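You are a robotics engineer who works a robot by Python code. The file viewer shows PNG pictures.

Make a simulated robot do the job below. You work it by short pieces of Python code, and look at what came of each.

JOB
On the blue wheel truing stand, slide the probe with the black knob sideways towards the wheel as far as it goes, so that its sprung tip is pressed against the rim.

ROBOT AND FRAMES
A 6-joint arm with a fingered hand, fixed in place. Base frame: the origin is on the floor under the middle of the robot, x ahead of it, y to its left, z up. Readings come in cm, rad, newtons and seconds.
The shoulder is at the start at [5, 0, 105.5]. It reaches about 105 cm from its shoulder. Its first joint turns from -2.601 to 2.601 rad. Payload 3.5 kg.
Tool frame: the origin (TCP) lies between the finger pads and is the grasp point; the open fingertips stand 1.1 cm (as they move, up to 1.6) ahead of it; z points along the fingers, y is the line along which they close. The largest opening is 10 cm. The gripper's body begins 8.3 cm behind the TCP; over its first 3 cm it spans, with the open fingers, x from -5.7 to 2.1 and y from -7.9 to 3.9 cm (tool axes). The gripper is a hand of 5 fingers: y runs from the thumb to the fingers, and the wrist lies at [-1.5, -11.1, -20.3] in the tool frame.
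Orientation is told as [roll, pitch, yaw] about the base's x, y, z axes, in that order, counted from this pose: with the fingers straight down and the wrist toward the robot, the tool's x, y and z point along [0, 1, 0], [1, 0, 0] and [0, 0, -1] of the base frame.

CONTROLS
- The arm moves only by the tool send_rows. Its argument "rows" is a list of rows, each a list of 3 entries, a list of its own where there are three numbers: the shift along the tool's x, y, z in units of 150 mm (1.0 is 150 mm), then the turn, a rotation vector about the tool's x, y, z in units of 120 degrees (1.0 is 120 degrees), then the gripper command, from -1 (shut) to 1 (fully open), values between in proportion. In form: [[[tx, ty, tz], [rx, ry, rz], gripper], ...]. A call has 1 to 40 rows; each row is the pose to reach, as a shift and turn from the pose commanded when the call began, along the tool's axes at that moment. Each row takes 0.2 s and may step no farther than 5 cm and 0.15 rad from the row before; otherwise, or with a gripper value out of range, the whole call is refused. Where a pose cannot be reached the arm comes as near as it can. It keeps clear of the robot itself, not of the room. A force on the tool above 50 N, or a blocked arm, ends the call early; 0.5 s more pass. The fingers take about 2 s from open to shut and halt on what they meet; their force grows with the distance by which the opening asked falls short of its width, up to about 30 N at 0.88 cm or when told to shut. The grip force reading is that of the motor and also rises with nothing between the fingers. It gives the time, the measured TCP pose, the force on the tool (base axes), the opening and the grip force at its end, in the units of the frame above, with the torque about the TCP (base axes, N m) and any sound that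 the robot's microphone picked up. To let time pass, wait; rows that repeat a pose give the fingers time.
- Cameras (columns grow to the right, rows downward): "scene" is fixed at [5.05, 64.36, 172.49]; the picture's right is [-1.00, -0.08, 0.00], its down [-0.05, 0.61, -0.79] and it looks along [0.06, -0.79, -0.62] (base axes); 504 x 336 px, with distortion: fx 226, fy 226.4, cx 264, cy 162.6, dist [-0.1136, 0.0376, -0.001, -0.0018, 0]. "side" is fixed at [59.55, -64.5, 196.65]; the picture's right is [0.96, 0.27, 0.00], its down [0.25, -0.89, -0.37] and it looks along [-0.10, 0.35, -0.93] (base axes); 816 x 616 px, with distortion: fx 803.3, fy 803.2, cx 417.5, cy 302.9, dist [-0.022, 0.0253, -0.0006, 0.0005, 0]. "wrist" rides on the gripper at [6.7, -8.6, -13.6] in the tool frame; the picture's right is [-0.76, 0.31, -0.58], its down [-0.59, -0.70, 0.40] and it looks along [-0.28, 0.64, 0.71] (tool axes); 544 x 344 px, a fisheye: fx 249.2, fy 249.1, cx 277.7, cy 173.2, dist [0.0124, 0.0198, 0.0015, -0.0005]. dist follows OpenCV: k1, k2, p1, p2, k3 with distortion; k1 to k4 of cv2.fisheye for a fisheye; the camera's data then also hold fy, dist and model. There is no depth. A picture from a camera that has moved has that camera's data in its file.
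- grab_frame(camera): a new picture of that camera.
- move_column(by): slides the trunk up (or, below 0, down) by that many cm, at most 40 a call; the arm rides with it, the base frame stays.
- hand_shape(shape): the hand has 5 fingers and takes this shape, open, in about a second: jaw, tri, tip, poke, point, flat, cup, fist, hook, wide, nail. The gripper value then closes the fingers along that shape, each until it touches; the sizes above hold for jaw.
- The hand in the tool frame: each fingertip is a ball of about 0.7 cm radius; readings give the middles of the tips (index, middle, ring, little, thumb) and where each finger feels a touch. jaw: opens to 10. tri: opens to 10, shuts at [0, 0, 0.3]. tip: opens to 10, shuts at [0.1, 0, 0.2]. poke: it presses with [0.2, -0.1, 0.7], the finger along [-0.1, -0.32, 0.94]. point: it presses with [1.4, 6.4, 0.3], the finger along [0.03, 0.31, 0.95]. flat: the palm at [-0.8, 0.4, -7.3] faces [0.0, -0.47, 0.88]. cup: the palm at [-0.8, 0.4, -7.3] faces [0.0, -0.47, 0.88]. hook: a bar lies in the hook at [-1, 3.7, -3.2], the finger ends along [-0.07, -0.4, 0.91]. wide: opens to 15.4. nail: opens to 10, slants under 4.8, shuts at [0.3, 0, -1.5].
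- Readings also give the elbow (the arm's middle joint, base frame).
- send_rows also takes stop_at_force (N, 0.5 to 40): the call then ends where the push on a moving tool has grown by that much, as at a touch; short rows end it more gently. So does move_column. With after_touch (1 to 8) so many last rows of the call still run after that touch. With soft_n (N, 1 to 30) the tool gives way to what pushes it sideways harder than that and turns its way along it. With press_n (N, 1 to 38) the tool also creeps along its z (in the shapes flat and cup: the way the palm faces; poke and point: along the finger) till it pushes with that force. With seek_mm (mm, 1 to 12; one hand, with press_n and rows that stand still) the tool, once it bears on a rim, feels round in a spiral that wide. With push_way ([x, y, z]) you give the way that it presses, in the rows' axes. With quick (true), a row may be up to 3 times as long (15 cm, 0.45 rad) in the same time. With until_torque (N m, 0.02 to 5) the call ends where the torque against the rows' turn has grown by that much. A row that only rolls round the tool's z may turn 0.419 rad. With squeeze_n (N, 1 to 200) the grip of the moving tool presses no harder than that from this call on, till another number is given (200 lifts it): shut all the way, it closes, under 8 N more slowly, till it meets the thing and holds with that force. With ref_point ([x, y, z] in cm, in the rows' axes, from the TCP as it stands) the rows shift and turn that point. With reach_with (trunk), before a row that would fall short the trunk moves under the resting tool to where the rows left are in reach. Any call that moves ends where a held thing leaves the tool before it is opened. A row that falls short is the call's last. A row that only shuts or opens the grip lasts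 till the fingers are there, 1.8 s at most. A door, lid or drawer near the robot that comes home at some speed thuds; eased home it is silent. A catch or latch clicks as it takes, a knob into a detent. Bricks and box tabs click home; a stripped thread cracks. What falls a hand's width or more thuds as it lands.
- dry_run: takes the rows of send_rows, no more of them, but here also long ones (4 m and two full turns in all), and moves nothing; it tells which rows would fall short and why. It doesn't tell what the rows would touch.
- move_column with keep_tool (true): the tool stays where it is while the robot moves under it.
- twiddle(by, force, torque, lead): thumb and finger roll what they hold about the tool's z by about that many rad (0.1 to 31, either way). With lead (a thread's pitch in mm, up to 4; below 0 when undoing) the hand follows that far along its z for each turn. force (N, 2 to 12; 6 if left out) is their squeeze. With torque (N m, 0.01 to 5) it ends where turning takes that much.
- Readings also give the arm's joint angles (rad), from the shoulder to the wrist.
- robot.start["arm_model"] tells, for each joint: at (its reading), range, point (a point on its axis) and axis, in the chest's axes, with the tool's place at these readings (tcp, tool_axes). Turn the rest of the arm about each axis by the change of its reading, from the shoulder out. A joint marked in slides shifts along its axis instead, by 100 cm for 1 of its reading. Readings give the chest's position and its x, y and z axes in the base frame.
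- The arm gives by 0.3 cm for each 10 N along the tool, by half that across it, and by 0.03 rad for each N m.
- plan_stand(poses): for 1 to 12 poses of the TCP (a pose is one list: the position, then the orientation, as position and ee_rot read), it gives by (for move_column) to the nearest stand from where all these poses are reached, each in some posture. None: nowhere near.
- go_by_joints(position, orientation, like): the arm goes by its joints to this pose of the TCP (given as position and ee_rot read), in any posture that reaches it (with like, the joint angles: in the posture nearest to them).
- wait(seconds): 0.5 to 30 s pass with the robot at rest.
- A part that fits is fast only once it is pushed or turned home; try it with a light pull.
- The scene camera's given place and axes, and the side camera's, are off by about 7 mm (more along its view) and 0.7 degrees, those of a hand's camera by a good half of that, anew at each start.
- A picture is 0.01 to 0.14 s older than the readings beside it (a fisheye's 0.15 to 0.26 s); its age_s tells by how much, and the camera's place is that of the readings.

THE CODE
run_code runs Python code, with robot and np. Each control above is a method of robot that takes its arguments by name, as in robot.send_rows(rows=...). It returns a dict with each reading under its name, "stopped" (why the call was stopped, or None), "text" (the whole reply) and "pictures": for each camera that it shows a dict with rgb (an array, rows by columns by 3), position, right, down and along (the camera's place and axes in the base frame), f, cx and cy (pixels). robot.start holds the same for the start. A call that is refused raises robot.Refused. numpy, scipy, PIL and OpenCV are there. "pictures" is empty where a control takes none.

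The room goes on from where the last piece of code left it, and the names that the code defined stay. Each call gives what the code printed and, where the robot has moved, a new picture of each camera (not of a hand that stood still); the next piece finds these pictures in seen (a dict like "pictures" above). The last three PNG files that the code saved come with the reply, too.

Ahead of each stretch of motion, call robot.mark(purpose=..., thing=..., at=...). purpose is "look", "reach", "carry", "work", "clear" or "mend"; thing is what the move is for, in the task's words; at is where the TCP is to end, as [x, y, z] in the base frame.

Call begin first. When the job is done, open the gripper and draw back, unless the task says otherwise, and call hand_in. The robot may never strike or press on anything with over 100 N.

Request:
begin()

```text
The code runs in /workdir/runs/start0.
clock: 0.0
position: [75.13, -2.74, 123.83]
ee_rot: [0.0, 0.0, -0.001]
contact_force: [-0.3, 0.5, -0.1]
ft_torque: [-0.02, 0.01, 0.01]
finger_gap: 9.99
finger_force: 0.1
shape: jaw
fingertips: [[0.58, 5.49, -0.06], [-1.09, 5.64, 0.38], [-2.73, 5.71, -0.04], [-4.31, 5.25, -2.09], [0.0, -5.87, 0.31]]
joint angles: [0.075, 2.152, 0.0, 0.227, 0.045, -1.506, -0.063]
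elbow: [55.6, -3.59, 138.82]
trunk travel left (down, up): [-55.0, 16.0]
chest position: [0.1, -0.03, 105.47]
chest axes: [[1.0, 0.0, -0.0009], [0.0, 1.0, -0.0006], [0.0009, 0.0006, 1.0]]
at 0 s; pictures: scene, wrist, side
```

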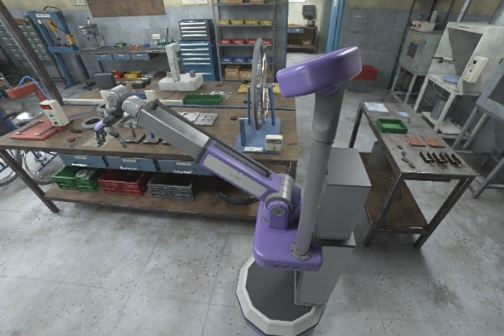

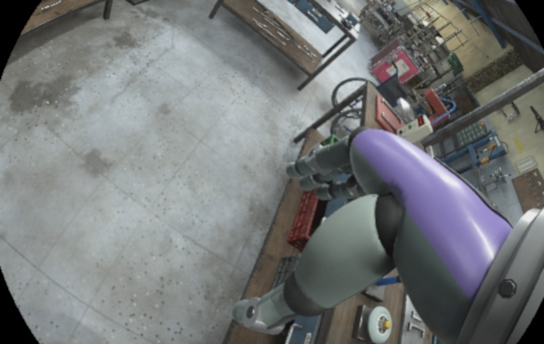

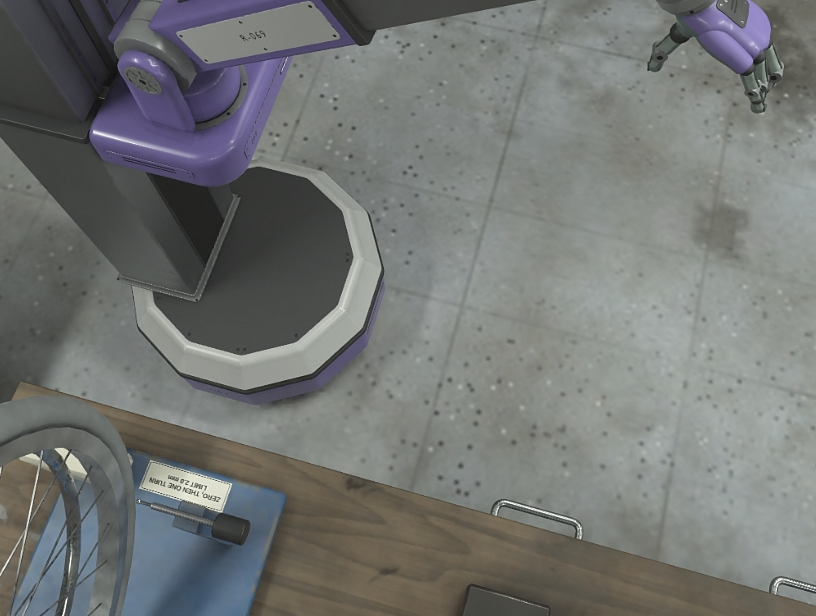

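```python
import cv2, json
from PIL import Image
print(robot.start.keys())
print(robot.start['arm_model'])
P=robot.start['pictures']
for k,v in P.items():
    print(k,{a:b for a,b in v.items() if a!='rgb'})
    Image.fromarray(v['rgb']).save(f'/workdir/{k}0.png')
def crop(img,x0,y0,x1,y1,s,name):
    im=Image.fromarray(img[y0:y1,x0:x1]).resize(((x1-x0)*s,(y1-y0)*s),Image.BICUBIC); im.save(name)
crop(P['side']['rgb'],0,400,320,616,4,'a.png')
crop(P['scene']['rgb'],210,25,330,175,7,'b.png')
```

```text
dict_keys(['stopped', 'text', 'clock', 'position', 'ee_rot', 'contact_force', 'ft_torque', 'finger_gap', 'finger_force', 'shape', 'fingertips', 'joint angles', 'elbow', 'trunk travel left (down, up)', 'chest position', 'chest axes', 'pictures', 'arm_model'])
{'at': [0.07418, 2.15147, 0.0, 0.22707, 0.04485, -1.50709, -0.06213], 'range': [[-2.56563, 2.56563], [0.66323, 2.40855], [0.0, 0.0], [0.0, 0.33161], [-2.86234, 2.86234], [-2.00713, 2.00713], [-3.00197, 3.00197]], 'point': [[4.92, -0.05, -12.96], [4.91, -0.06, 0.04], [34.91, -2.3, 19.81], [55.5, -3.84, 33.37], [55.5, -3.84, 33.37], [63.83, -4.46, 38.87], [67.75, -4.46, 33.68]], 'axis': [[0.0009, 0.0006, -1.0], [-0.0741, -0.9972, -0.0006], [0.0, 0.0, 0.0], [0.8334, -0.0623, 0.5492], [0.8334, -0.0623, 0.5492], [-0.0495, -0.998, -0.038], [0.6025, 0.0005, -0.7981]], 'slides': [False, False, False, True, False, False, False], 'tcp': [74.97, -2.95, 18.58], 'tool_axes': [[0.0, 1.0, 0.0007], [1.0, 0.0, 0.0008], [0.0008, 0.0007, -1.0]]}
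scene {'position': array([  5.05,  64.36, 172.49]), 'right': array([-0.9967, -0.0811,  0.    ]), 'down': array([-0.05  ,  0.6141, -0.7877]), 'along': array([ 0.0639, -0.7851, -0.6161]), 'f': 226.0, 'cx': 264.0, 'cy': 162.6, 'fy': 226.4, 'dist': array([-0.1136,  0.0376, -0.001 , -0.0018,  0.    ]), 'model': 'radial', 'age_s': 0.104}
wrist {'position': array([ 66.68,   3.87, 137.53]), 'right': array([ 0.307 , -0.7566,  0.5774]), 'down': array([-0.7031, -0.5892, -0.3982]), 'along': array([ 0.6415, -0.2836, -0.7128]), 'f': 249.2, 'cx': 277.7, 'cy': 173.2, 'fy': 249.1, 'dist': array([ 0.0124,  0.0198,  0.0015, -0.0005]), 'model': 'fisheye', 'age_s': 0.231}
side {'position': array([ 59.55, -64.5 , 196.65]), 'right': array([0.9624, 0.2717, 0.    ]), 'down': array([ 0.2526, -0.8947, -0.3685]), 'along': array([-0.1001,  0.3546, -0.9296]), 'f': 803.3, 'cx': 417.5, 'cy': 302.9, 'fy': 803.2, 'dist': array([-0.022 ,  0.0253, -0.0006,  0.0005,  0.    ]), 'model': 'radial', 'age_s': 0.082}
at 0 s; pictures: side0.png, a.png, b.png
```

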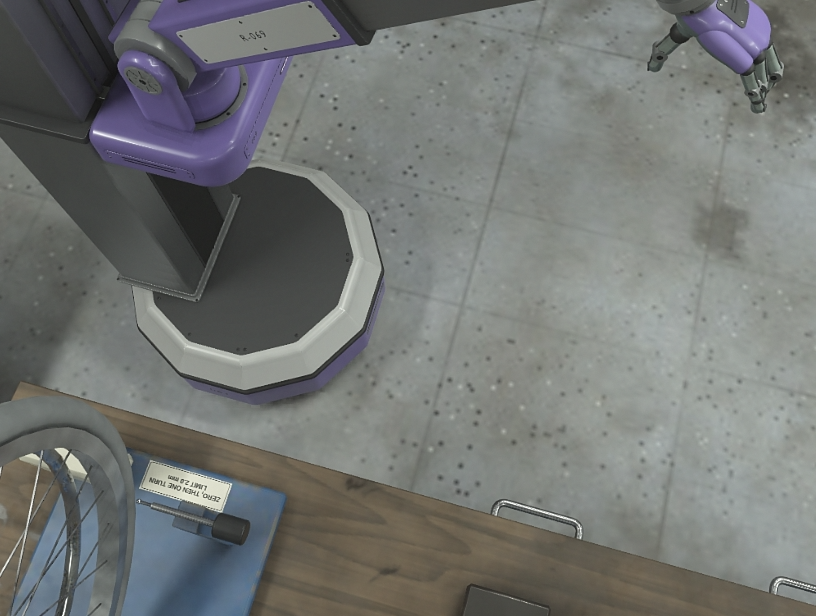

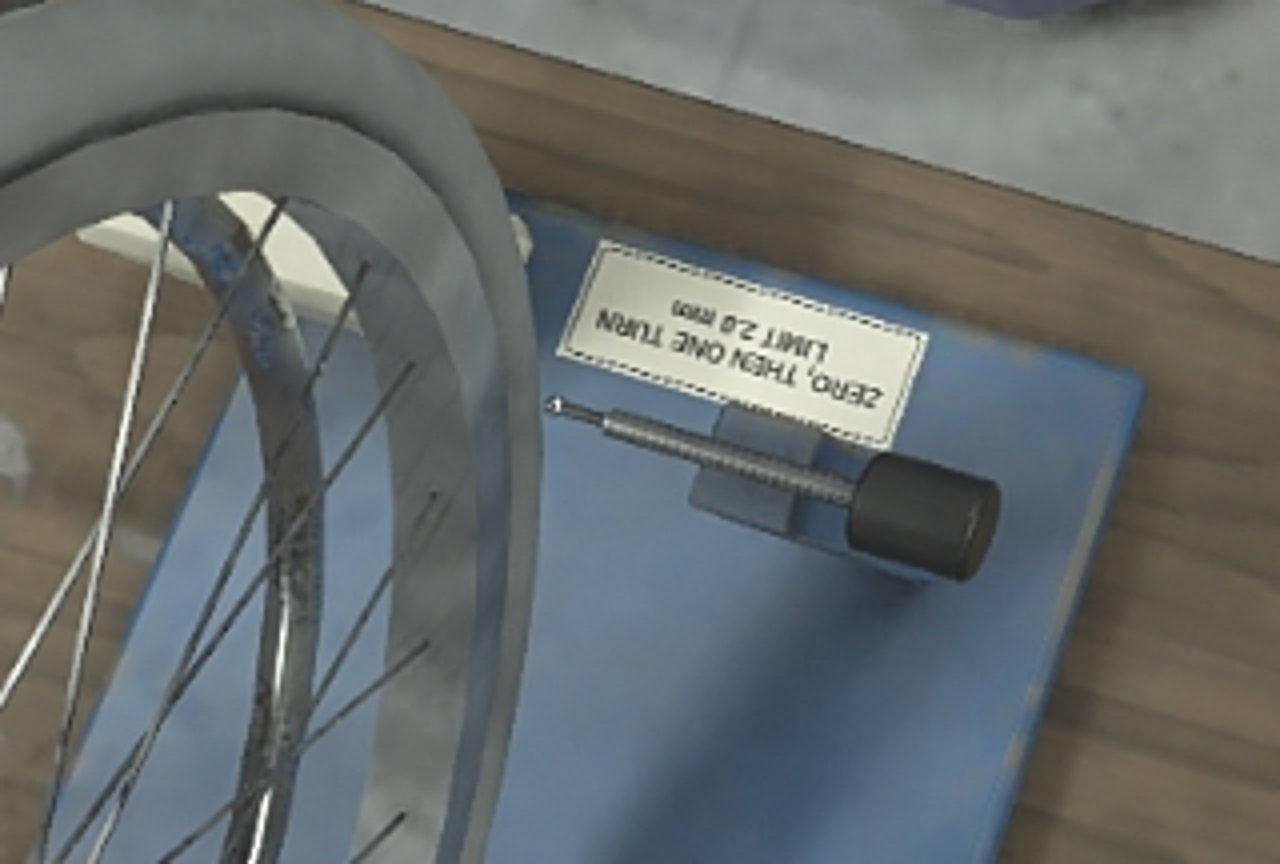

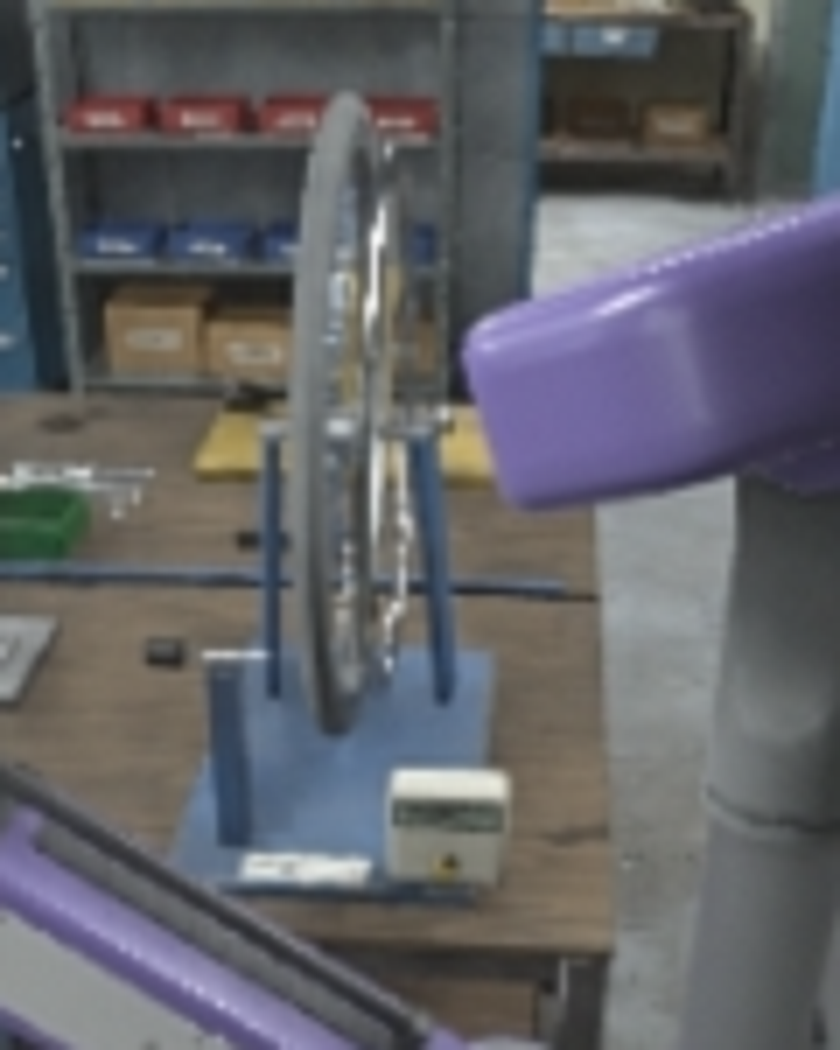

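```python
from scipy.spatial.transform import Rotation as Rot
def Kof(c): return np.array([[c['f'],0,c['cx']],[0,c.get('fy',c['f']),c['cy']],[0,0,1.]])
def ray(c,u,v):
    p=np.array([[[u,v]]],float)
    if c['model']=='fisheye': n=cv2.fisheye.undistortPoints(p,Kof(c),np.array(c['dist'],float))[0,0]
    else: n=cv2.undistortPoints(p,Kof(c),np.array(c['dist'],float))[0,0]
    d=n[0]*np.array(c['right'])+n[1]*np.array(c['down'])+np.array(c['along'])
    return np.array(c['position'],float),d/np.linalg.norm(d)
def proj(c,X):
    X=np.atleast_2d(X).astype(float)-c['position']
    Xc=np.stack([X@c['right'],X@c['down'],X@c['along']],1)
    if c['model']=='fisheye':
        r=np.hypot(Xc[:,0],Xc[:,1]); th=np.arctan2(r,Xc[:,2]); k=c['dist']
        td=th*(1+k[0]*th**2+k[1]*th**4+k[2]*th**6+k[3]*th**8)
        return np.stack([c['cx']+c['f']*td*Xc[:,0]/r,c['cy']+c['fy']*td*Xc[:,1]/r],1)
    return cv2.projectPoints(Xc,np.zeros(3),np.zeros(3),Kof(c),np.array(c['dist'],float))[0][:,0]
def tri(rays):
    A=np.zeros((3,3));b=np.zeros(3)
    for o,d in rays:
        M=np.eye(3)-np.outer(d,d);A+=M;b+=M@o
    X=np.linalg.solve(A,b)
    return X,[np.linalg.norm(np.cross(X-o,d)) for o,d in rays]
def onz(c,u,v,z):
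    o,d=ray(c,u,v); return o+d*(z-o[2])/d[2]
sd,sc=P['side'],P['scene']
def S(x,y): return ((x+.5)/4-.5,400+(y+.5)/4-.5)
def C(x,y): return (210+(x+.5)/7-.5,25+(y+.5)/7-.5)
for n,a,b in [('knob',S(922,516),C(166,652)),('tip',S(555,405),C(283,656)),('rodend',S(605,423),C(265,656)),('plate corner',S(1143,372),C(160,885)),('label a',S(928,335),C(237,882)),('label b',S(600,240),C(370,885)),('tablecorner',(21,382),C(611,950))]:
    print(n,tri([ray(sd,*a),ray(sc,*b)]))
crop(P['scene']['rgb'],222,105,282,160,16,'b.png')
crop(P['side']['rgb'],120,470,270,570,8,'a.png')
crop(P['scene']['rgb'],0,30,320,220,4,'c.png')
```

```text
knob (array([ 36.10016399, -61.6434273 , 107.37219009]), [np.float64(1.5391755280689443), np.float64(1.5391755280689534)])
tip (array([ 25.39250048, -61.5633934 , 107.31127731]), [np.float64(1.4592760138594514), np.float64(1.459276013859448)])
rodend (array([ 26.96207839, -61.62216693, 107.26643805]), [np.float64(1.3906595899139749), np.float64(1.3906595899139627)])
plate corner (array([ 36.80206577, -54.38925063,  87.05912057]), [np.float64(1.3641168302972881), np.float64(1.364116830297294)])
label a (array([ 29.51031684, -55.17387294,  87.22005204]), [np.float64(1.272609086883249), np.float64(1.272609086883248)])
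label b (array([ 17.26412282, -55.26988018,  87.26965118]), [np.float64(1.5653454769934878), np.float64(1.5653454769934831)])
tablecorner (array([ -5.42487796, -49.63372158,  85.40115736]), [np.float64(1.2259436160410786), np.float64(1.2259436160410575)])
at 0 s; pictures: b.png, a.png, c.png
```

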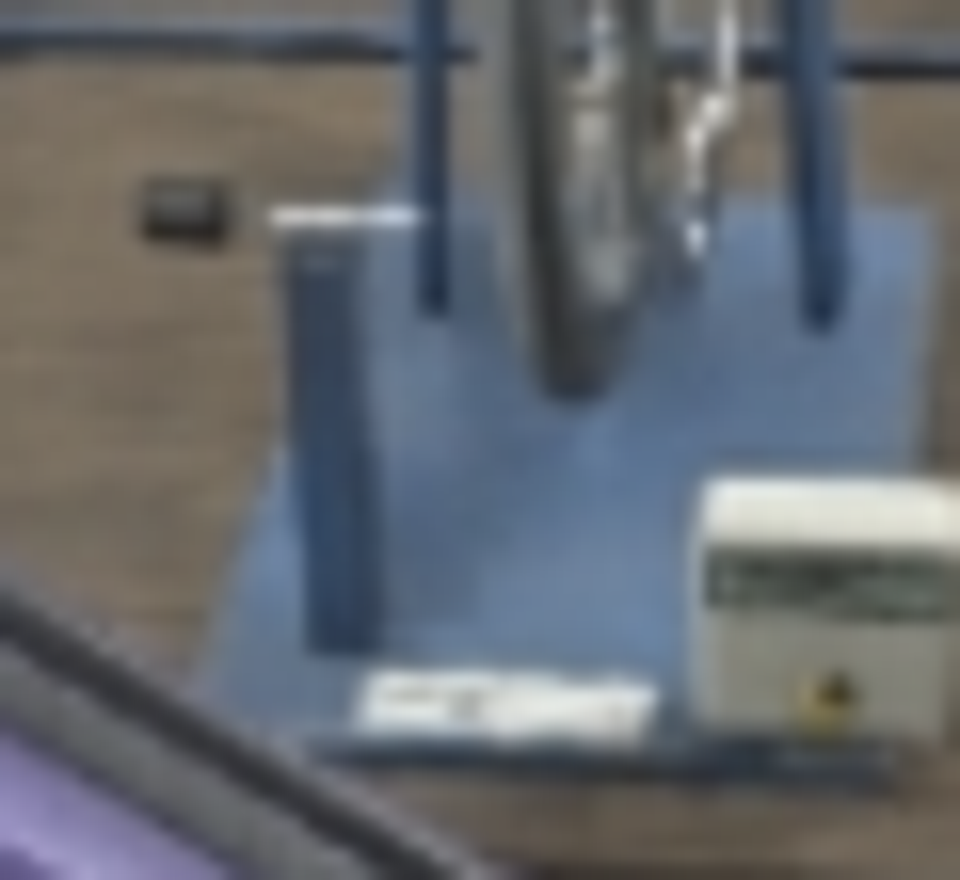

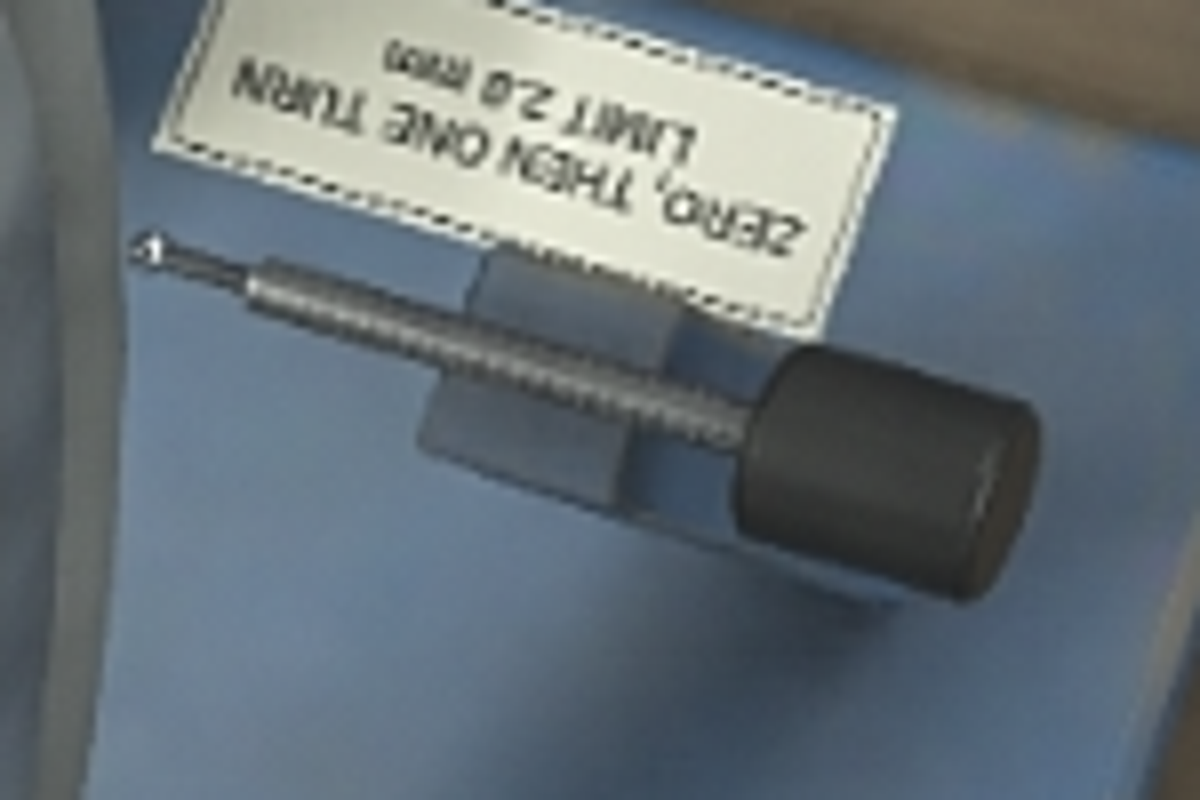

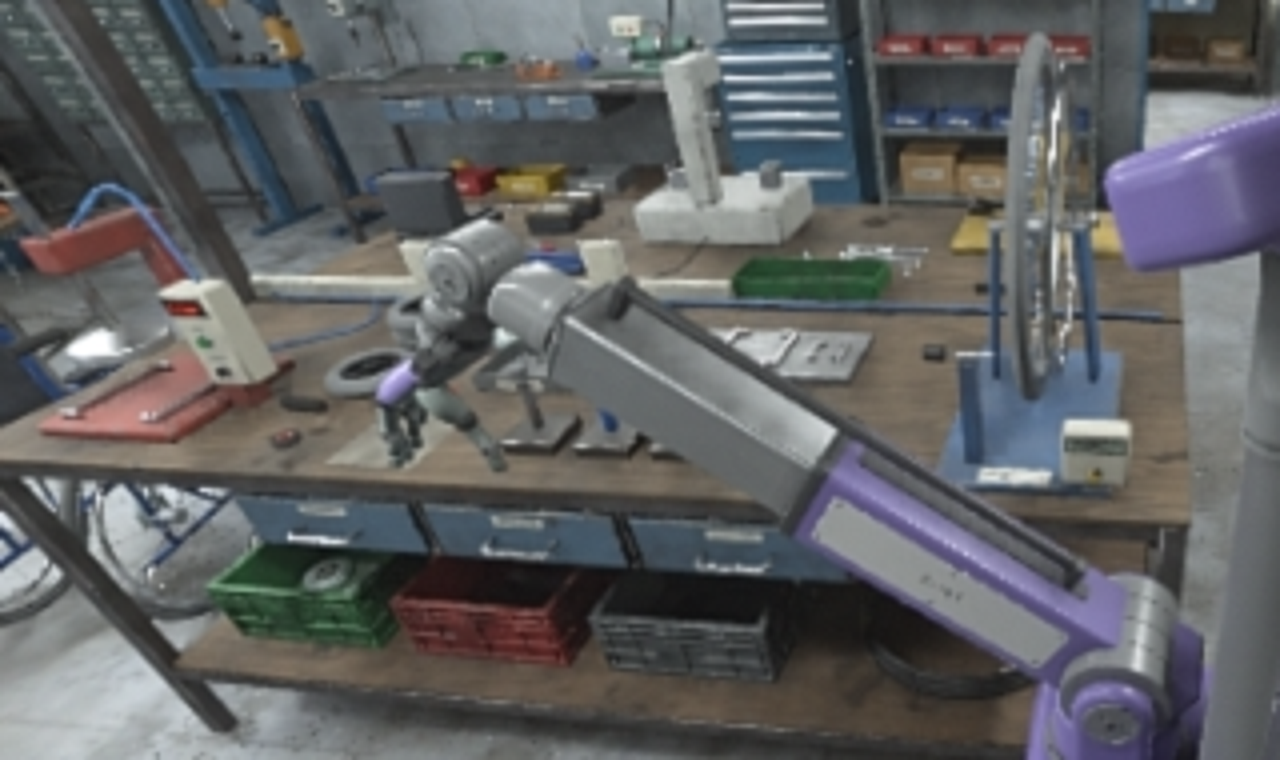

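```python
R0=np.array([[0,1,0],[1,0,0],[0,0,-1.]]).T
def Rof(e): return Rot.from_euler('xyz',e).as_matrix()@R0
st=robot.start
p0=np.array(st['position']);Rs=Rof(st['ee_rot'])
tips=np.array(st['fingertips'])@Rs.T+p0
print(tips)
def over(c,img,box,s,pts,name):
    x0,y0,x1,y1=box
    im=cv2.resize(img[y0:y1,x0:x1],None,fx=s,fy=s,interpolation=cv2.INTER_CUBIC)
    if len(pts):
        for u,v in proj(c,pts):
            cv2.circle(im,(int((u-x0+.5)*s),int((v-y0+.5)*s)),4,(255,0,0),1)
    Image.fromarray(im).save(name)
def avg(cam,n=6):
    fs=[robot.grab_frame(camera=cam) for i in range(n)]
    fs=[f['pictures'][cam] if 'pictures' in f else f for f in fs]
    c=dict(fs[-1]); c['rgb']=np.mean([f['rgb'] for f in fs],0).round().astype(np.uint8); return c
sdA=avg('side');scA=avg('scene')
over(sd,sdA['rgb'],(630,0,800,130),6,tips,'a.png')
over(sc,scA['rgb'],(85,110,185,160),12,tips,'b.png')
over(P['wrist'],P['wrist']['rgb'],(200,100,544,344),3,tips,'c.png')
print(onz(sd,468,586,87),onz(sd,549,606,87))
```

```text
[[ 80.62057725  -2.16549029 123.89      ]
 [ 80.76890718  -3.83563945 123.45      ]
 [ 80.83726715  -5.47570863 123.87      ]
 [ 80.37568738  -7.05524784 125.92      ]
 [ 69.26000293  -2.73413    123.52      ]]
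[ 64.7029714  -58.76727592  87.        ] [ 75.2975872  -58.30948996  87.        ]
at 0 s; pictures: a.png, b.png, c.png
```

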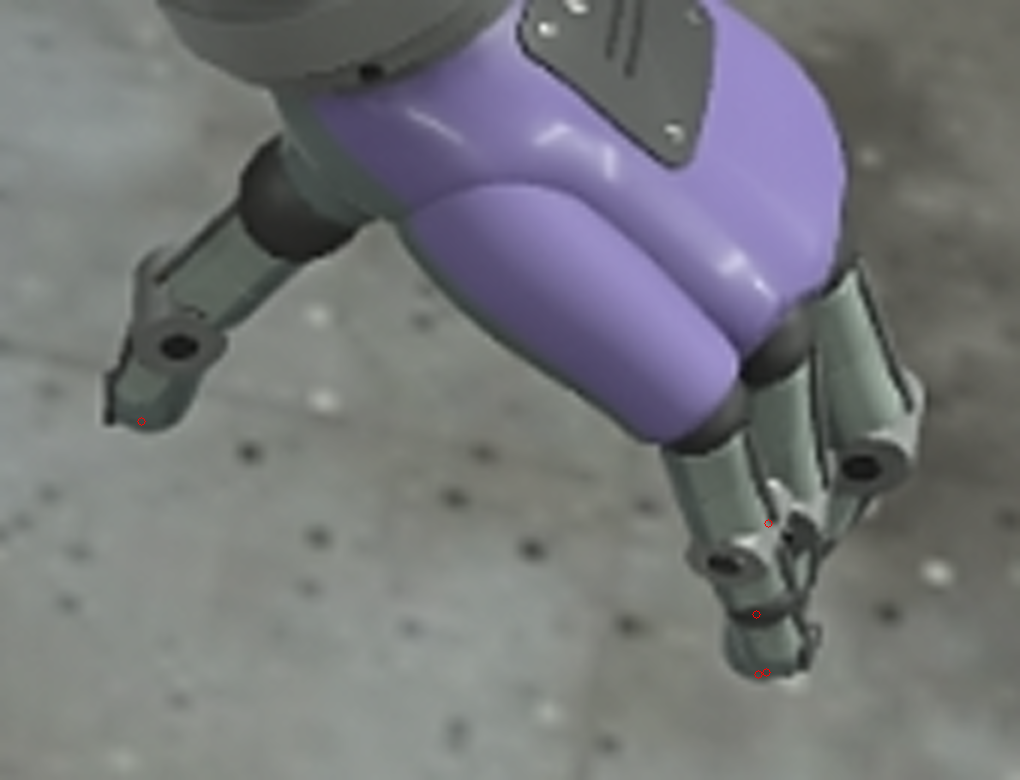

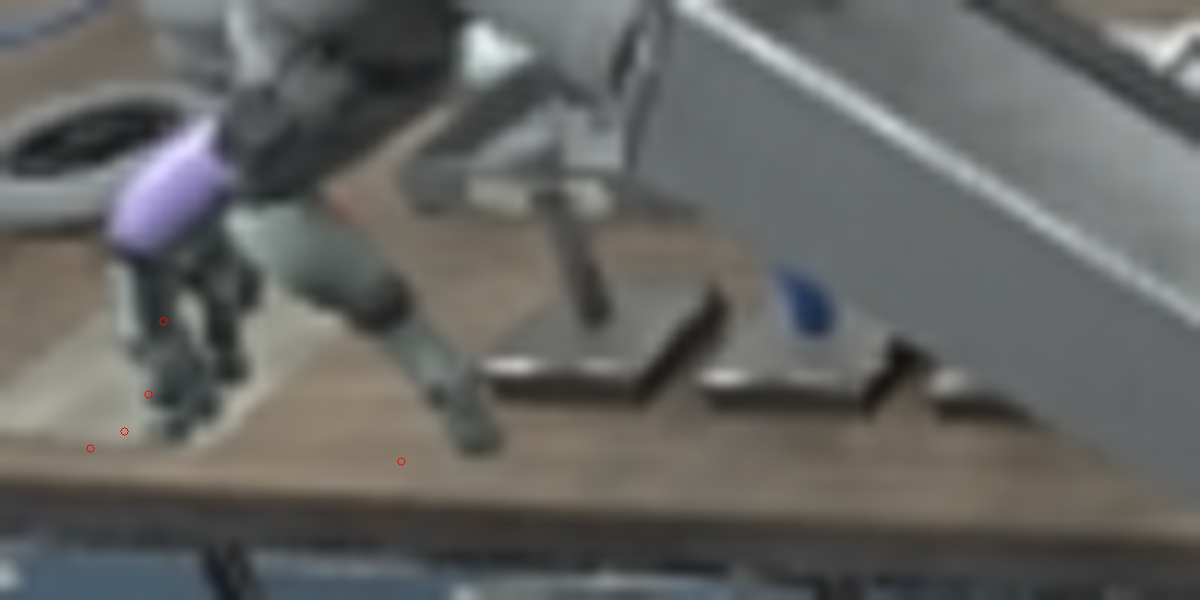

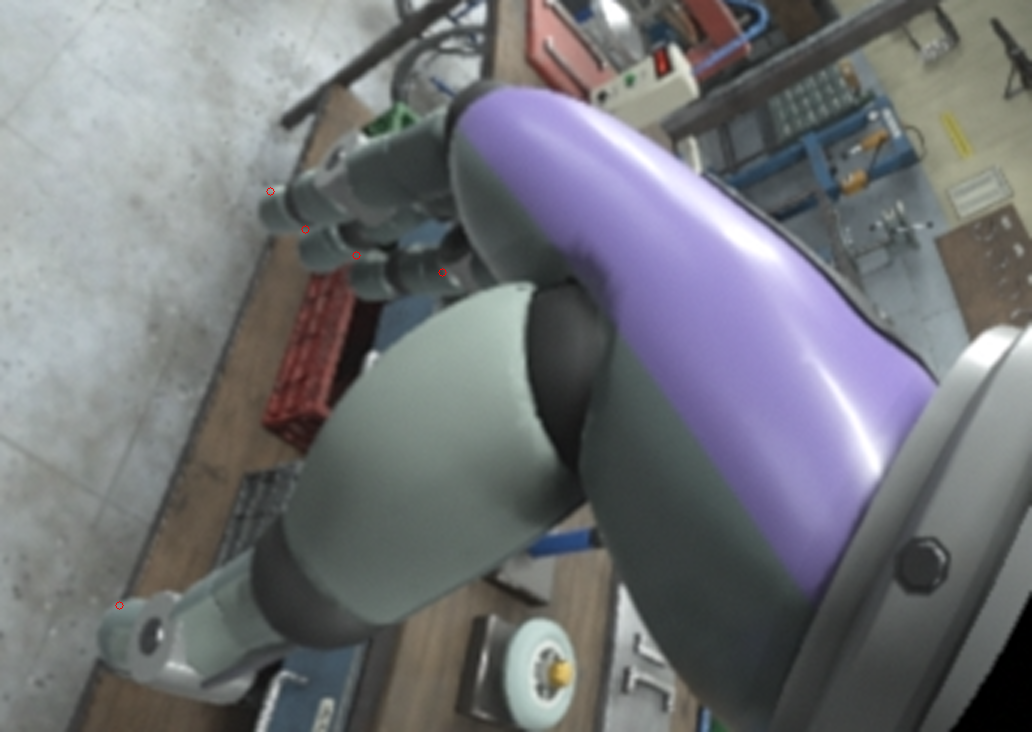

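```python
from scipy.optimize import least_squares
def adj(c,x):
    c=dict(c);Q=Rot.from_rotvec(x[3:6]).as_matrix()
    c['position']=np.array(c['position'])+x[:3]
    for k in('right','down','along'): c[k]=Q@np.array(c[k])
    return c
def cs(box,s,x,y): return (box[0]+x/s-.5,box[1]+y/s-.5)
ties=[(S(922,516),cs((222,105),16,186,210)),(S(605,423),cs((222,105),16,425,216)),(S(928,335),cs((222,105),16,352,730)),(S(600,240),cs((222,105),16,645,738)),((21,382),C(611,950))]
known=[('sd',tips[4],cs((630,0),6,145,400)),('sd',tips[0],cs((630,0),6,765,650)),('sc',tips[4],cs((85,110),12,478,438)),('sc',tips[0],cs((85,110),12,172,425))]
def res(x):
    a=adj(sd,x[:6]);b=adj(sc,x[6:12]);r=[]
    r+=list(x[0:3]/.6)+list(x[3:6]/.009)+list(x[6:9]/.6)+list(x[9:12]/.009)
    for i,(u,v) in enumerate(ties):
        X=x[12+3*i:15+3*i]; r+=list((proj(a,X)[0]-u)/.7)+list((proj(b,X)[0]-v)/.5)
    for n,X,u in known: r+=list((proj(a if n=='sd' else b,X)[0]-u)/(1.2 if n=='sd' else .7))
    return np.array(r)
x0=np.r_[np.zeros(12),np.concatenate([tri([ray(sd,*u),ray(sc,*v)])[0] for u,v in ties])]
s=least_squares(res,x0);np.set_printoptions(precision=3,suppress=True)
print(s.x[:12],s.cost);print(s.x[12:].reshape(-1,3));print(np.sqrt(np.diag(np.linalg.inv(s.jac.T@s.jac)))[12:15])
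sd2=adj(sd,s.x[:6]);sc2=adj(sc,s.x[6:12])
zk=s.x[14]
def A8(x,y): return cs((120,470),8,x,y)
for n,q in [('face',A8(1000,502)),('face top',A8(1030,403)),('face bot',A8(965,603)),('inner',A8(770,440)),('tip',A8(150,250)),('rodend',A8(255,285))]:
    print(n,onz(sd2,*q,zk))
for q in [A8(418,448),A8(610,508),A8(680,300),A8(490,248)]: print('post',onz(sd2,*q,zk-1))
def rows_to(pa,Ra,poses,g=1):
    return [[list(Ra.T@(p-pa)/15),list(Rot.from_matrix(Ra.T@R).as_rotvec()/np.radians(120)),g] for p,R in poses]
def eul(R): return Rot.from_matrix(R@R0.T).as_euler('xyz')
def unit(v): v=np.array(v,float);return v/np.linalg.norm(v)
fp=unit([-0.1,-0.32,0.94]);wr=np.array([-1.5,-11.1,-20.3]);camt=np.array([6.7,-8.6,-13.6])
def Rfor(d,roll):
    d=unit(d)
    a=fp;b=unit(np.array([0,1,0])-fp*fp[1]);T=np.stack([a,b,np.cross(a,b)],1)
    y=unit(np.array([0,-1,0])+d*d[1]);y=Rot.from_rotvec(d*roll).apply(y)
    return np.stack([d,y,np.cross(d,y)],1)@T.T
for el in (15,30):
  for roll in (-1.2,-.8,-.4,0,.4):
    R=Rfor([-np.cos(np.radians(el)),0,-np.sin(np.radians(el))],roll)
    p=np.array([46,-61.5,109.])
    w=p+R@wr
    print(el,roll,'ang',np.degrees(Rot.from_matrix(Rs.T@R).magnitude()).round(),'wrist',w,np.linalg.norm(w-[5,0,105.5]).round(1),'cam',p+R@camt,'bend',np.degrees(np.arccos(unit(w-[5,0,105.5])@(R@[0,.6025,.798]))).round())
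```

```text
[-0.261 -0.014  0.613 -0.001 -0.023  0.03   0.664 -0.659 -0.467  0.009
 -0.011  0.02 ] 90.71574754075989
[[ 39.028 -61.855 106.197]
 [ 29.711 -62.204 106.018]
 [ 32.48  -55.643  86.008]
 [ 20.519 -56.086  85.952]
 [ -2.744 -51.269  83.41 ]]
[0.365 0.44  0.707]
face [ 40.678 -61.736 106.197]
face top [ 40.579 -60.384 106.197]
face bot [ 40.721 -63.118 106.197]
inner [ 37.379 -61.928 106.197]
tip [ 28.26  -62.174 106.197]
rodend [ 29.832 -62.166 106.197]
post [ 32.555 -63.482 105.197]
post [ 35.393 -63.416 105.197]
post [ 35.216 -60.523 105.197]
post [ 32.417 -60.674 105.197]
15 -1.2 ang 58.0 wrist [ 56.459 -58.755 129.509] 81.7 cam [ 53.782 -52.026 121.389] bend 109.0
15 -0.8 ang 68.0 wrist [ 57.085 -52.311 127.172] 76.9 cam [ 54.94  -48.898 117.067] bend 97.0
15 -0.4 ang 82.0 wrist [ 58.311 -47.318 122.596] 73.3 cam [ 56.322 -47.76  111.909] bend 88.0
15 0 ang 99.0 wrist [ 59.944 -44.564 116.504] 71.6 cam [ 57.71  -48.791 106.73 ] bend 85.0
15 0.4 ang 117.0 wrist [ 61.725 -44.484 109.856] 72.2 cam [ 58.884 -51.828 102.347] bend 89.0
30 -1.2 ang 45.0 wrist [ 50.795 -58.755 131.517] 78.9 cam [ 50.31  -52.026 122.981] bend 102.0
30 -0.8 ang 57.0 wrist [ 52.004 -52.311 129.422] 74.3 cam [ 52.548 -48.898 119.106] bend 91.0
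30 -0.4 ang 74.0 wrist [ 54.373 -47.318 125.32 ] 71.2 cam [ 55.218 -47.76  114.481] bend 84.0
30 0 ang 94.0 wrist [ 57.527 -44.564 119.857] 70.4 cam [ 57.899 -48.791 109.838] bend 83.0
30 0.4 ang 114.0 wrist [ 60.968 -44.484 113.897] 72.0 cam [ 60.167 -51.828 105.909] bend 89.0
at 0 s; pictures: none, as the robot has not moved
```

```python
print(proj(sd,tips),proj(sc,tips))
known=[('sd',tips[4],cs((630,0),6,145,398)),('sd',tips[3],cs((630,0),6,767,648)),('sc',tips[4],cs((85,110),12,478,438)),('sc',tips[0],cs((85,110),12,172,425))]
s=least_squares(res,x0)
print(s.x[:12],s.cost);print(s.x[12:].reshape(-1,3));print(np.sqrt(np.diag(np.linalg.inv(s.jac.T@s.jac)))[12:15]); print(res(s.x))
sd2=adj(sd,s.x[:6]);sc2=adj(sc,s.x[6:12])
zk=s.x[14]
for n,q in [('face',A8(1000,502)),('face top',A8(1030,403)),('face bot',A8(965,603)),('inner',A8(770,440)),('tip',A8(150,250)),('rodend',A8(255,285))]:
    print(n,onz(sd2,*q,zk))
for q in [A8(418,448),A8(610,508),A8(680,300),A8(490,248)]: print('post',onz(sd2,*q,zk-1))
```

```text
[[757.646  86.832]
 [755.593 101.842]
 [755.914 111.878]
 [757.327 111.54 ]
 [653.056  69.756]] [[ 92.08  146.838]
 [ 94.896 145.441]
 [ 96.851 142.415]
 [ 98.115 136.263]
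 [117.941 147.924]]
[-0.094 -0.185  0.007 -0.003 -0.002 -0.001  0.53   0.401  0.071  0.003
 -0.004  0.016] 3.358854843470022
[[ 37.659 -61.583 107.254]
 [ 28.431 -61.646 107.214]
 [ 30.907 -55.264  87.206]
 [ 19.059 -55.343  87.397]
 [ -3.894 -49.876  85.3  ]]
[0.36  0.428 0.702]
[-0.157 -0.309  0.011 -0.326 -0.212 -0.058  0.883  0.669  0.118  0.364
 -0.408  1.757  0.015  0.     0.061 -0.021 -0.213 -0.011 -0.846  0.349
  0.218 -0.     0.737 -0.251 -0.018 -0.001 -0.06   0.025  0.041  0.006
  0.125 -0.067 -0.258 -0.011  0.202  0.072 -0.304  0.125 -0.159 -0.044]
face [ 39.284 -61.52  107.254]
face top [ 39.227 -60.185 107.254]
face bot [ 39.284 -62.883 107.254]
inner [ 36.008 -61.607 107.254]
tip [ 26.937 -61.567 107.254]
rodend [ 28.502 -61.609 107.254]
post [ 31.146 -62.993 106.254]
post [ 33.967 -63.016 106.254]
post [ 33.881 -60.154 106.254]
post [ 31.096 -60.216 106.254]
at 0 s; pictures: none, as the robot has not moved
```

```python
face=np.array([39.3,-61.55,107.25])
el=np.radians(20)
Rp=Rfor([-np.cos(el),0,-np.sin(el)],-0.6)
tipt=np.array([0.2,-0.1,0.7])-0.7*fp
print('push dir in tool',Rp.T@[-1,0,0],'eul',eul(Rp))
ball1=face+[6.7,0,0.5]
p1=ball1-Rp@tipt
def path(pa,Ra,pb,Rb,n,ctrl=None):
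    out=[];rv=Rot.from_matrix(Ra.T@Rb).as_rotvec()
    for i in range(1,n+1):
        t=i/n;u=(1-np.cos(np.pi*t))/2
        p=pa+(pb-pa)*u if ctrl is None else (1-u)**2*pa+2*u*(1-u)*ctrl+u*u*pb
        out.append((p,Ra@Rot.from_rotvec(rv*u).as_matrix()))
    return out
ps=path(p0,Rs,p1,Rp,26,ctrl=np.array([62,-48,116.]))
print(max(np.linalg.norm(b[0]-a[0]) for a,b in zip(ps,ps[1:])))
for p,R in ps[::3]: print(p,p+R@wr,np.linalg.norm(p+R@wr-[5,0,105.5]).round(1))
rows=rows_to(p0,Rs,ps+[(p1-[12,0,.5],Rp)])
print(robot.dry_run(rows=rows)['text'])
```

```text
push dir in tool [-0.368 -0.484  0.794] eul [-0.898  0.404 -1.016]
4.357168355615687
[ 75.034  -3.07  123.773] [ 63.986  -4.483 144.108] 70.6
[ 73.616  -7.82  122.933] [ 63.393  -8.137 143.74 ] 70.3
[ 70.622 -17.089 121.188] [ 62.3   -15.202 142.746] 70.0
[ 66.344 -28.654 118.761] [ 61.036 -23.932 140.83 ] 70.4
[ 61.251 -40.086 115.962] [ 59.81  -32.546 137.839] 71.5
[ 55.969 -49.527 113.153] [ 58.651 -39.771 134.014] 72.6
[ 51.22  -56.123 110.702] [ 57.54  -45.01  130.044] 73.4
[ 47.71  -59.942 108.93 ] [ 56.603 -48.213 126.845] 73.8
[ 45.99  -61.504 108.075] [ 56.092 -49.591 125.209] 73.9
every row is in reach
fingertips at the last pose, as now bent (base frame): [[36.8, -65.7, 105.1], [35.9, -67.0, 106.0], [35.6, -67.9, 107.4], [36.5, -68.0, 109.9], [30.8, -57.3, 109.8]]
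at 0 s; pictures: scene, wrist, side
```

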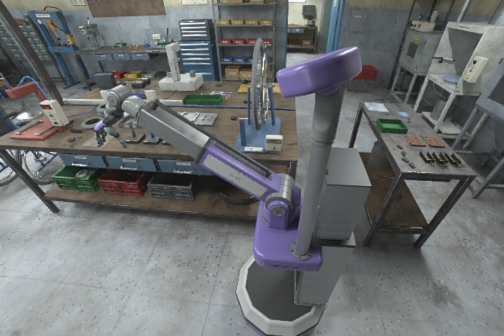

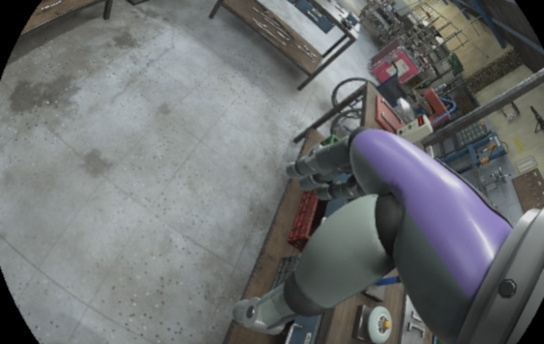

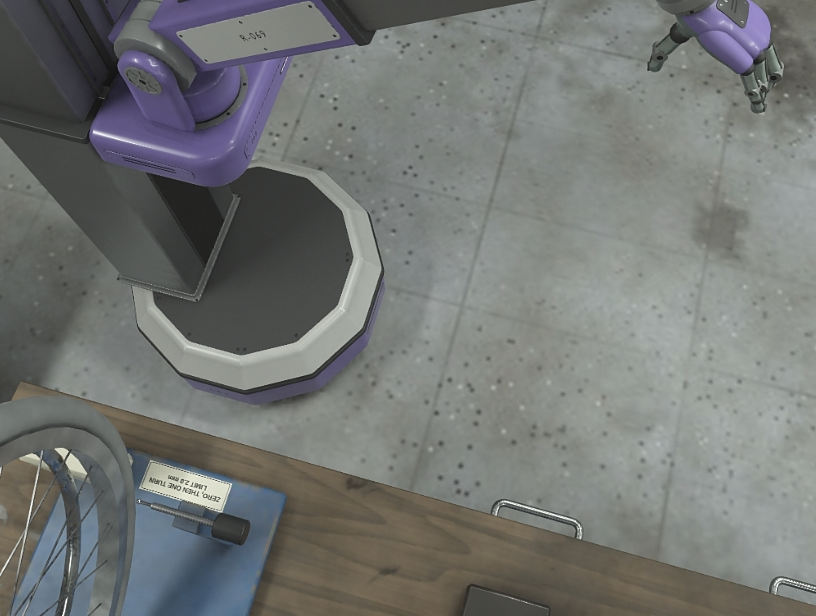

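```python
robot.mark(purpose='reach',thing='black knob of the probe',at=[float(v) for v in p1])
r=robot.hand_shape(shape='poke');print(r['text'])
ft=np.array(r['fingertips']);print((ft-ft[0])@Rp.T)
```

```text
clock: 1.6
position: [75.14, -2.78, 123.84]
ee_rot: [-0.002, 0.002, -0.001]
contact_force: [-0.4, 0.0, 0.3]
ft_torque: [-0.02, 0.01, -0.04]
finger_gap: 0.0
finger_force: 0.1
shape: poke
fingertips: [[0.18, 0.75, 0.14], [-0.83, -1.04, -2.93], [-2.34, -1.35, -3.34], [-3.62, -1.43, -4.13], [1.2, 0.16, -3.63]]
joint angles: [0.075, 2.152, 0.0, 0.227, 0.044, -1.508, -0.063]
elbow: [55.6, -3.59, 138.82]
trunk travel left (down, up): [-55.0, 16.0]
chest position: [0.1, -0.03, 105.47]
chest axes: [[1.0, 0.0, -0.0008], [0.0, 1.0, -0.0006], [0.0008, 0.0006, 1.0]]
[[0.    0.    0.   ]
 [1.198 1.428 3.19 ]
 [0.817 0.864 4.632]
 [0.934 0.333 6.037]
 [3.082 1.829 1.66 ]]
at 2 s; pictures: scene, wrist, side
```

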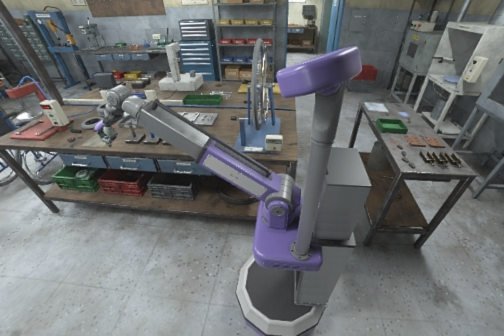

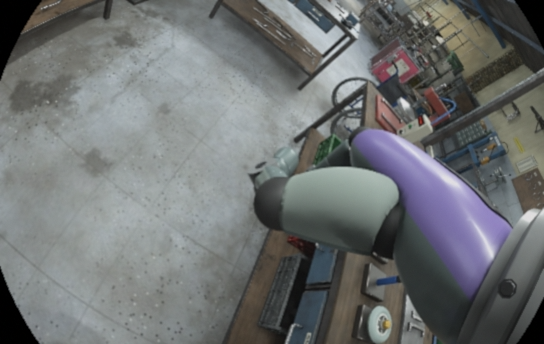

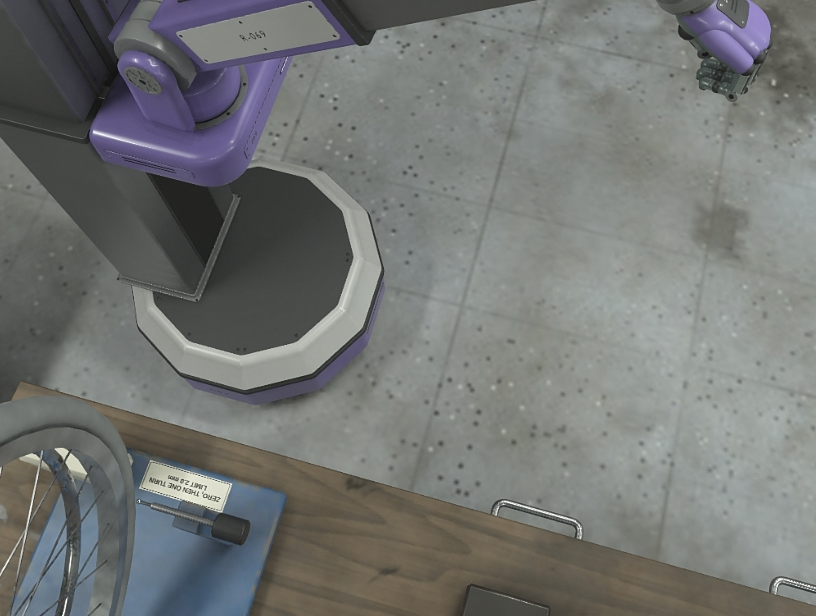

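```python
W=seen['wrist']
wr_right=Rs.T@P['wrist']['right'];wr_down=Rs.T@P['wrist']['down'];wr_along=Rs.T@P['wrist']['along'];wr_pos=Rs.T@(P['wrist']['position']-p0)
def wcam(p,R):
    c=dict(P['wrist']);c.update(position=p+R@wr_pos,right=R@wr_right,down=R@wr_down,along=R@wr_along);return c
tipt=np.array([0.19,0.5,0.2])
el=np.radians(12)
Rp=Rfor([-np.cos(el),0,-np.sin(el)],-0.6)
print((ft-ft[0])@Rp.T)
im=cv2.resize(W['rgb'],None,fx=2,fy=2)
for dx,col in((6.7,(255,0,0)),(2,(0,255,0))):
    p=face+[dx,0,0]-Rp@tipt
    uv=proj(wcam(p,Rp),[face,face-[3.3,0,0],face-[12.4,0,0],face-[16,0,0]]);print(uv)
    for u,v in uv: cv2.circle(im,(int(2*u),int(2*v)),4,col,2)
for u,v in proj(W,np.r_[ft[:1],[[.2,-.1,.7]]]@Rof(r['ee_rot']).T+r['position']): cv2.circle(im,(int(2*u),int(2*v)),3,(255,255,0),1)
Image.fromarray(im).save('a.png')
p1=face+[6.7,0,0.3]-Rp@tipt
pc=np.array(r['position']);Rc=Rof(r['ee_rot'])
ps=path(p0,Rs,p1,Rp,26,ctrl=np.array([62,-50,115.]))
print(p1,p1+Rp@wr,p1+Rp@camt)
print(robot.dry_run(rows=rows_to(p0,Rs,ps+[(p1-[12,0,.3],Rp)]))['text'])
```

```text
[[0.    0.    0.   ]
 [1.63  1.428 2.992]
 [1.454 0.864 4.473]
 [1.765 0.333 5.848]
 [3.283 1.829 1.215]]
[[239.382 270.34 ]
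 [227.835 289.434]
 [205.569 325.812]
 [199.361 335.856]]
[[260.629 234.779]
 [245.057 260.896]
 [215.64  309.429]
 [207.704 322.349]]
[ 45.91  -61.23  108.015] [ 58.372 -49.308 123.51 ] [ 55.804 -47.791 113.047]
every row is in reach
fingertips at the last pose, as now bent (base frame): [[34.1, -61.9, 107.3], [35.8, -60.6, 110.3], [35.5, -61.1, 111.8], [36.0, -61.6, 113.2], [37.4, -60.0, 108.5]]
at 2 s; pictures: scene, wrist, side, a.png
```

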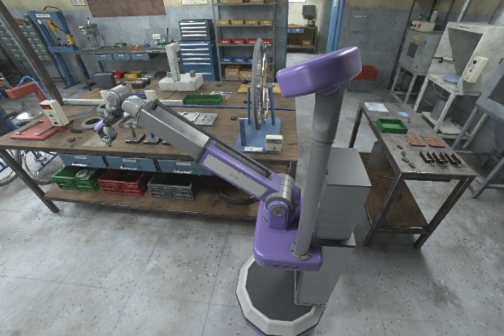

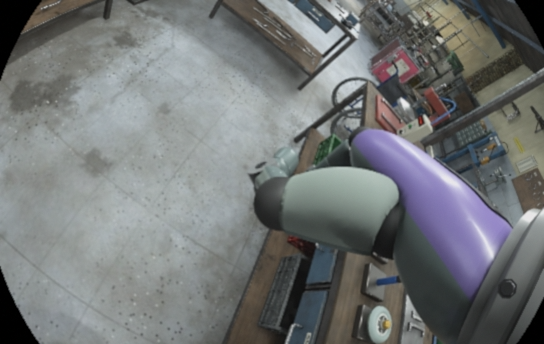

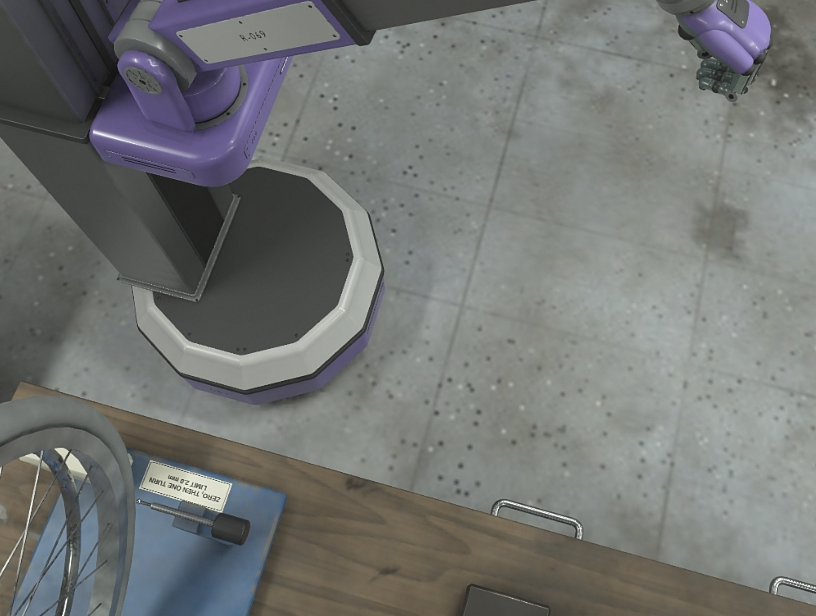

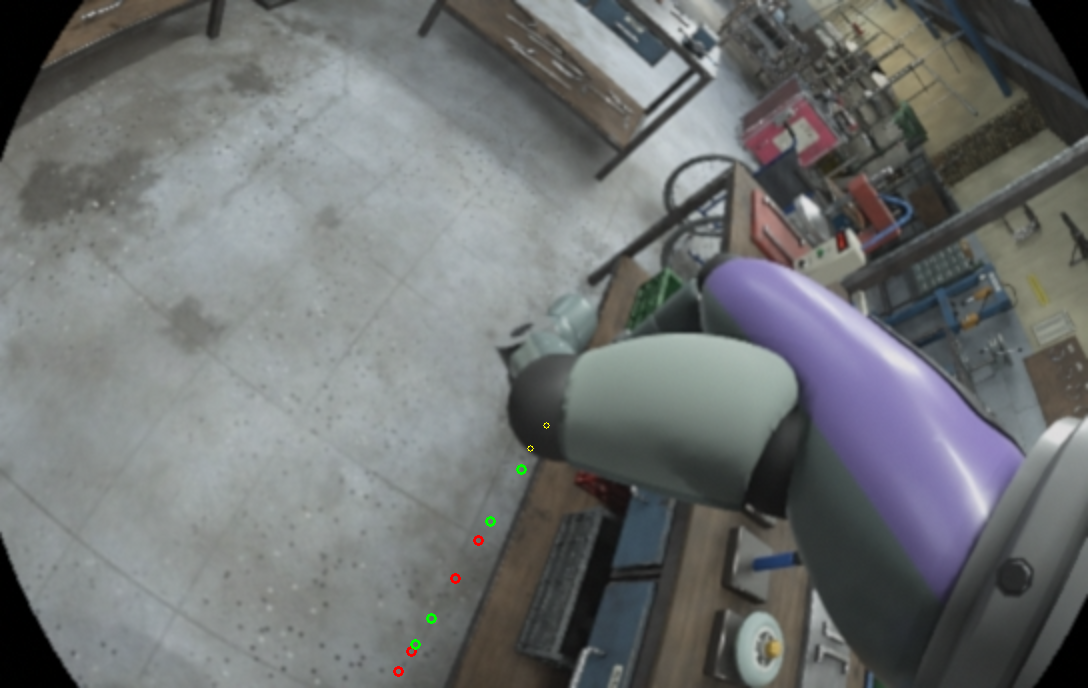

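```python
robot.mark(purpose='reach',thing='black knob of the probe',at=[float(v) for v in p1])
r=robot.send_rows(rows=rows_to(p0,Rs,ps));print(r['text'])
pcmd,Rcmd=p1.copy(),Rp.copy()
sd1=avg('side');w1=avg('wrist');sc1=avg('scene')
pc=np.array(r['position']);Rc=Rof(r['ee_rot']);tw=np.array(r['fingertips'])@Rc.T+pc;print(tw)
kp=np.array([face,face-[3.3,0,0],face-[12.4,0,0]])
over(w1,w1['rgb'],(130,150,370,344),5,np.r_[kp,tw[:1]],'a.png')
over(sd2,sd1['rgb'],(100,420,400,616),4,np.r_[kp,tw],'b.png')
over(sc2,sc1['rgb'],(190,85,290,160),10,np.r_[kp,tw[:1]],'c.png')
```

```text
clock: 7.8
position: [45.91, -61.28, 108.17]
ee_rot: [-1.031, 0.475, -1.072]
contact_force: [0.1, 0.0, -0.3]
ft_torque: [0.01, 0.0, 0.0]
finger_gap: 0.0
finger_force: 0.1
shape: poke
fingertips: [[0.33, 0.18, 0.04], [-0.86, -1.23, -3.18], [-2.39, -1.7, -4.06], [-3.37, -1.63, -4.91], [0.73, -0.4, -3.88]]
joint angles: [0.747, 1.817, 0.0, 0.269, -0.864, -1.62, -0.398]
elbow: [51.31, -42.61, 121.32]
joints allow a turn about the tool's z of: [1.745, -0.524]
trunk travel left (down, up): [-55.0, 16.0]
chest position: [-0.0, -0.03, 105.4]
chest axes: [[1.0, 0.0, -0.0006], [0.0, 1.0, 0.0006], [0.0006, -0.0006, 1.0]]
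[[ 46.039 -61.234 107.818]
 [ 47.913 -60.179 110.842]
 [ 48.072 -60.535 112.626]
 [ 48.579 -60.995 113.73 ]
 [ 49.291 -59.745 109.569]]
at 8 s; pictures: scene, wrist, side, a.png, b.png, c.png
```

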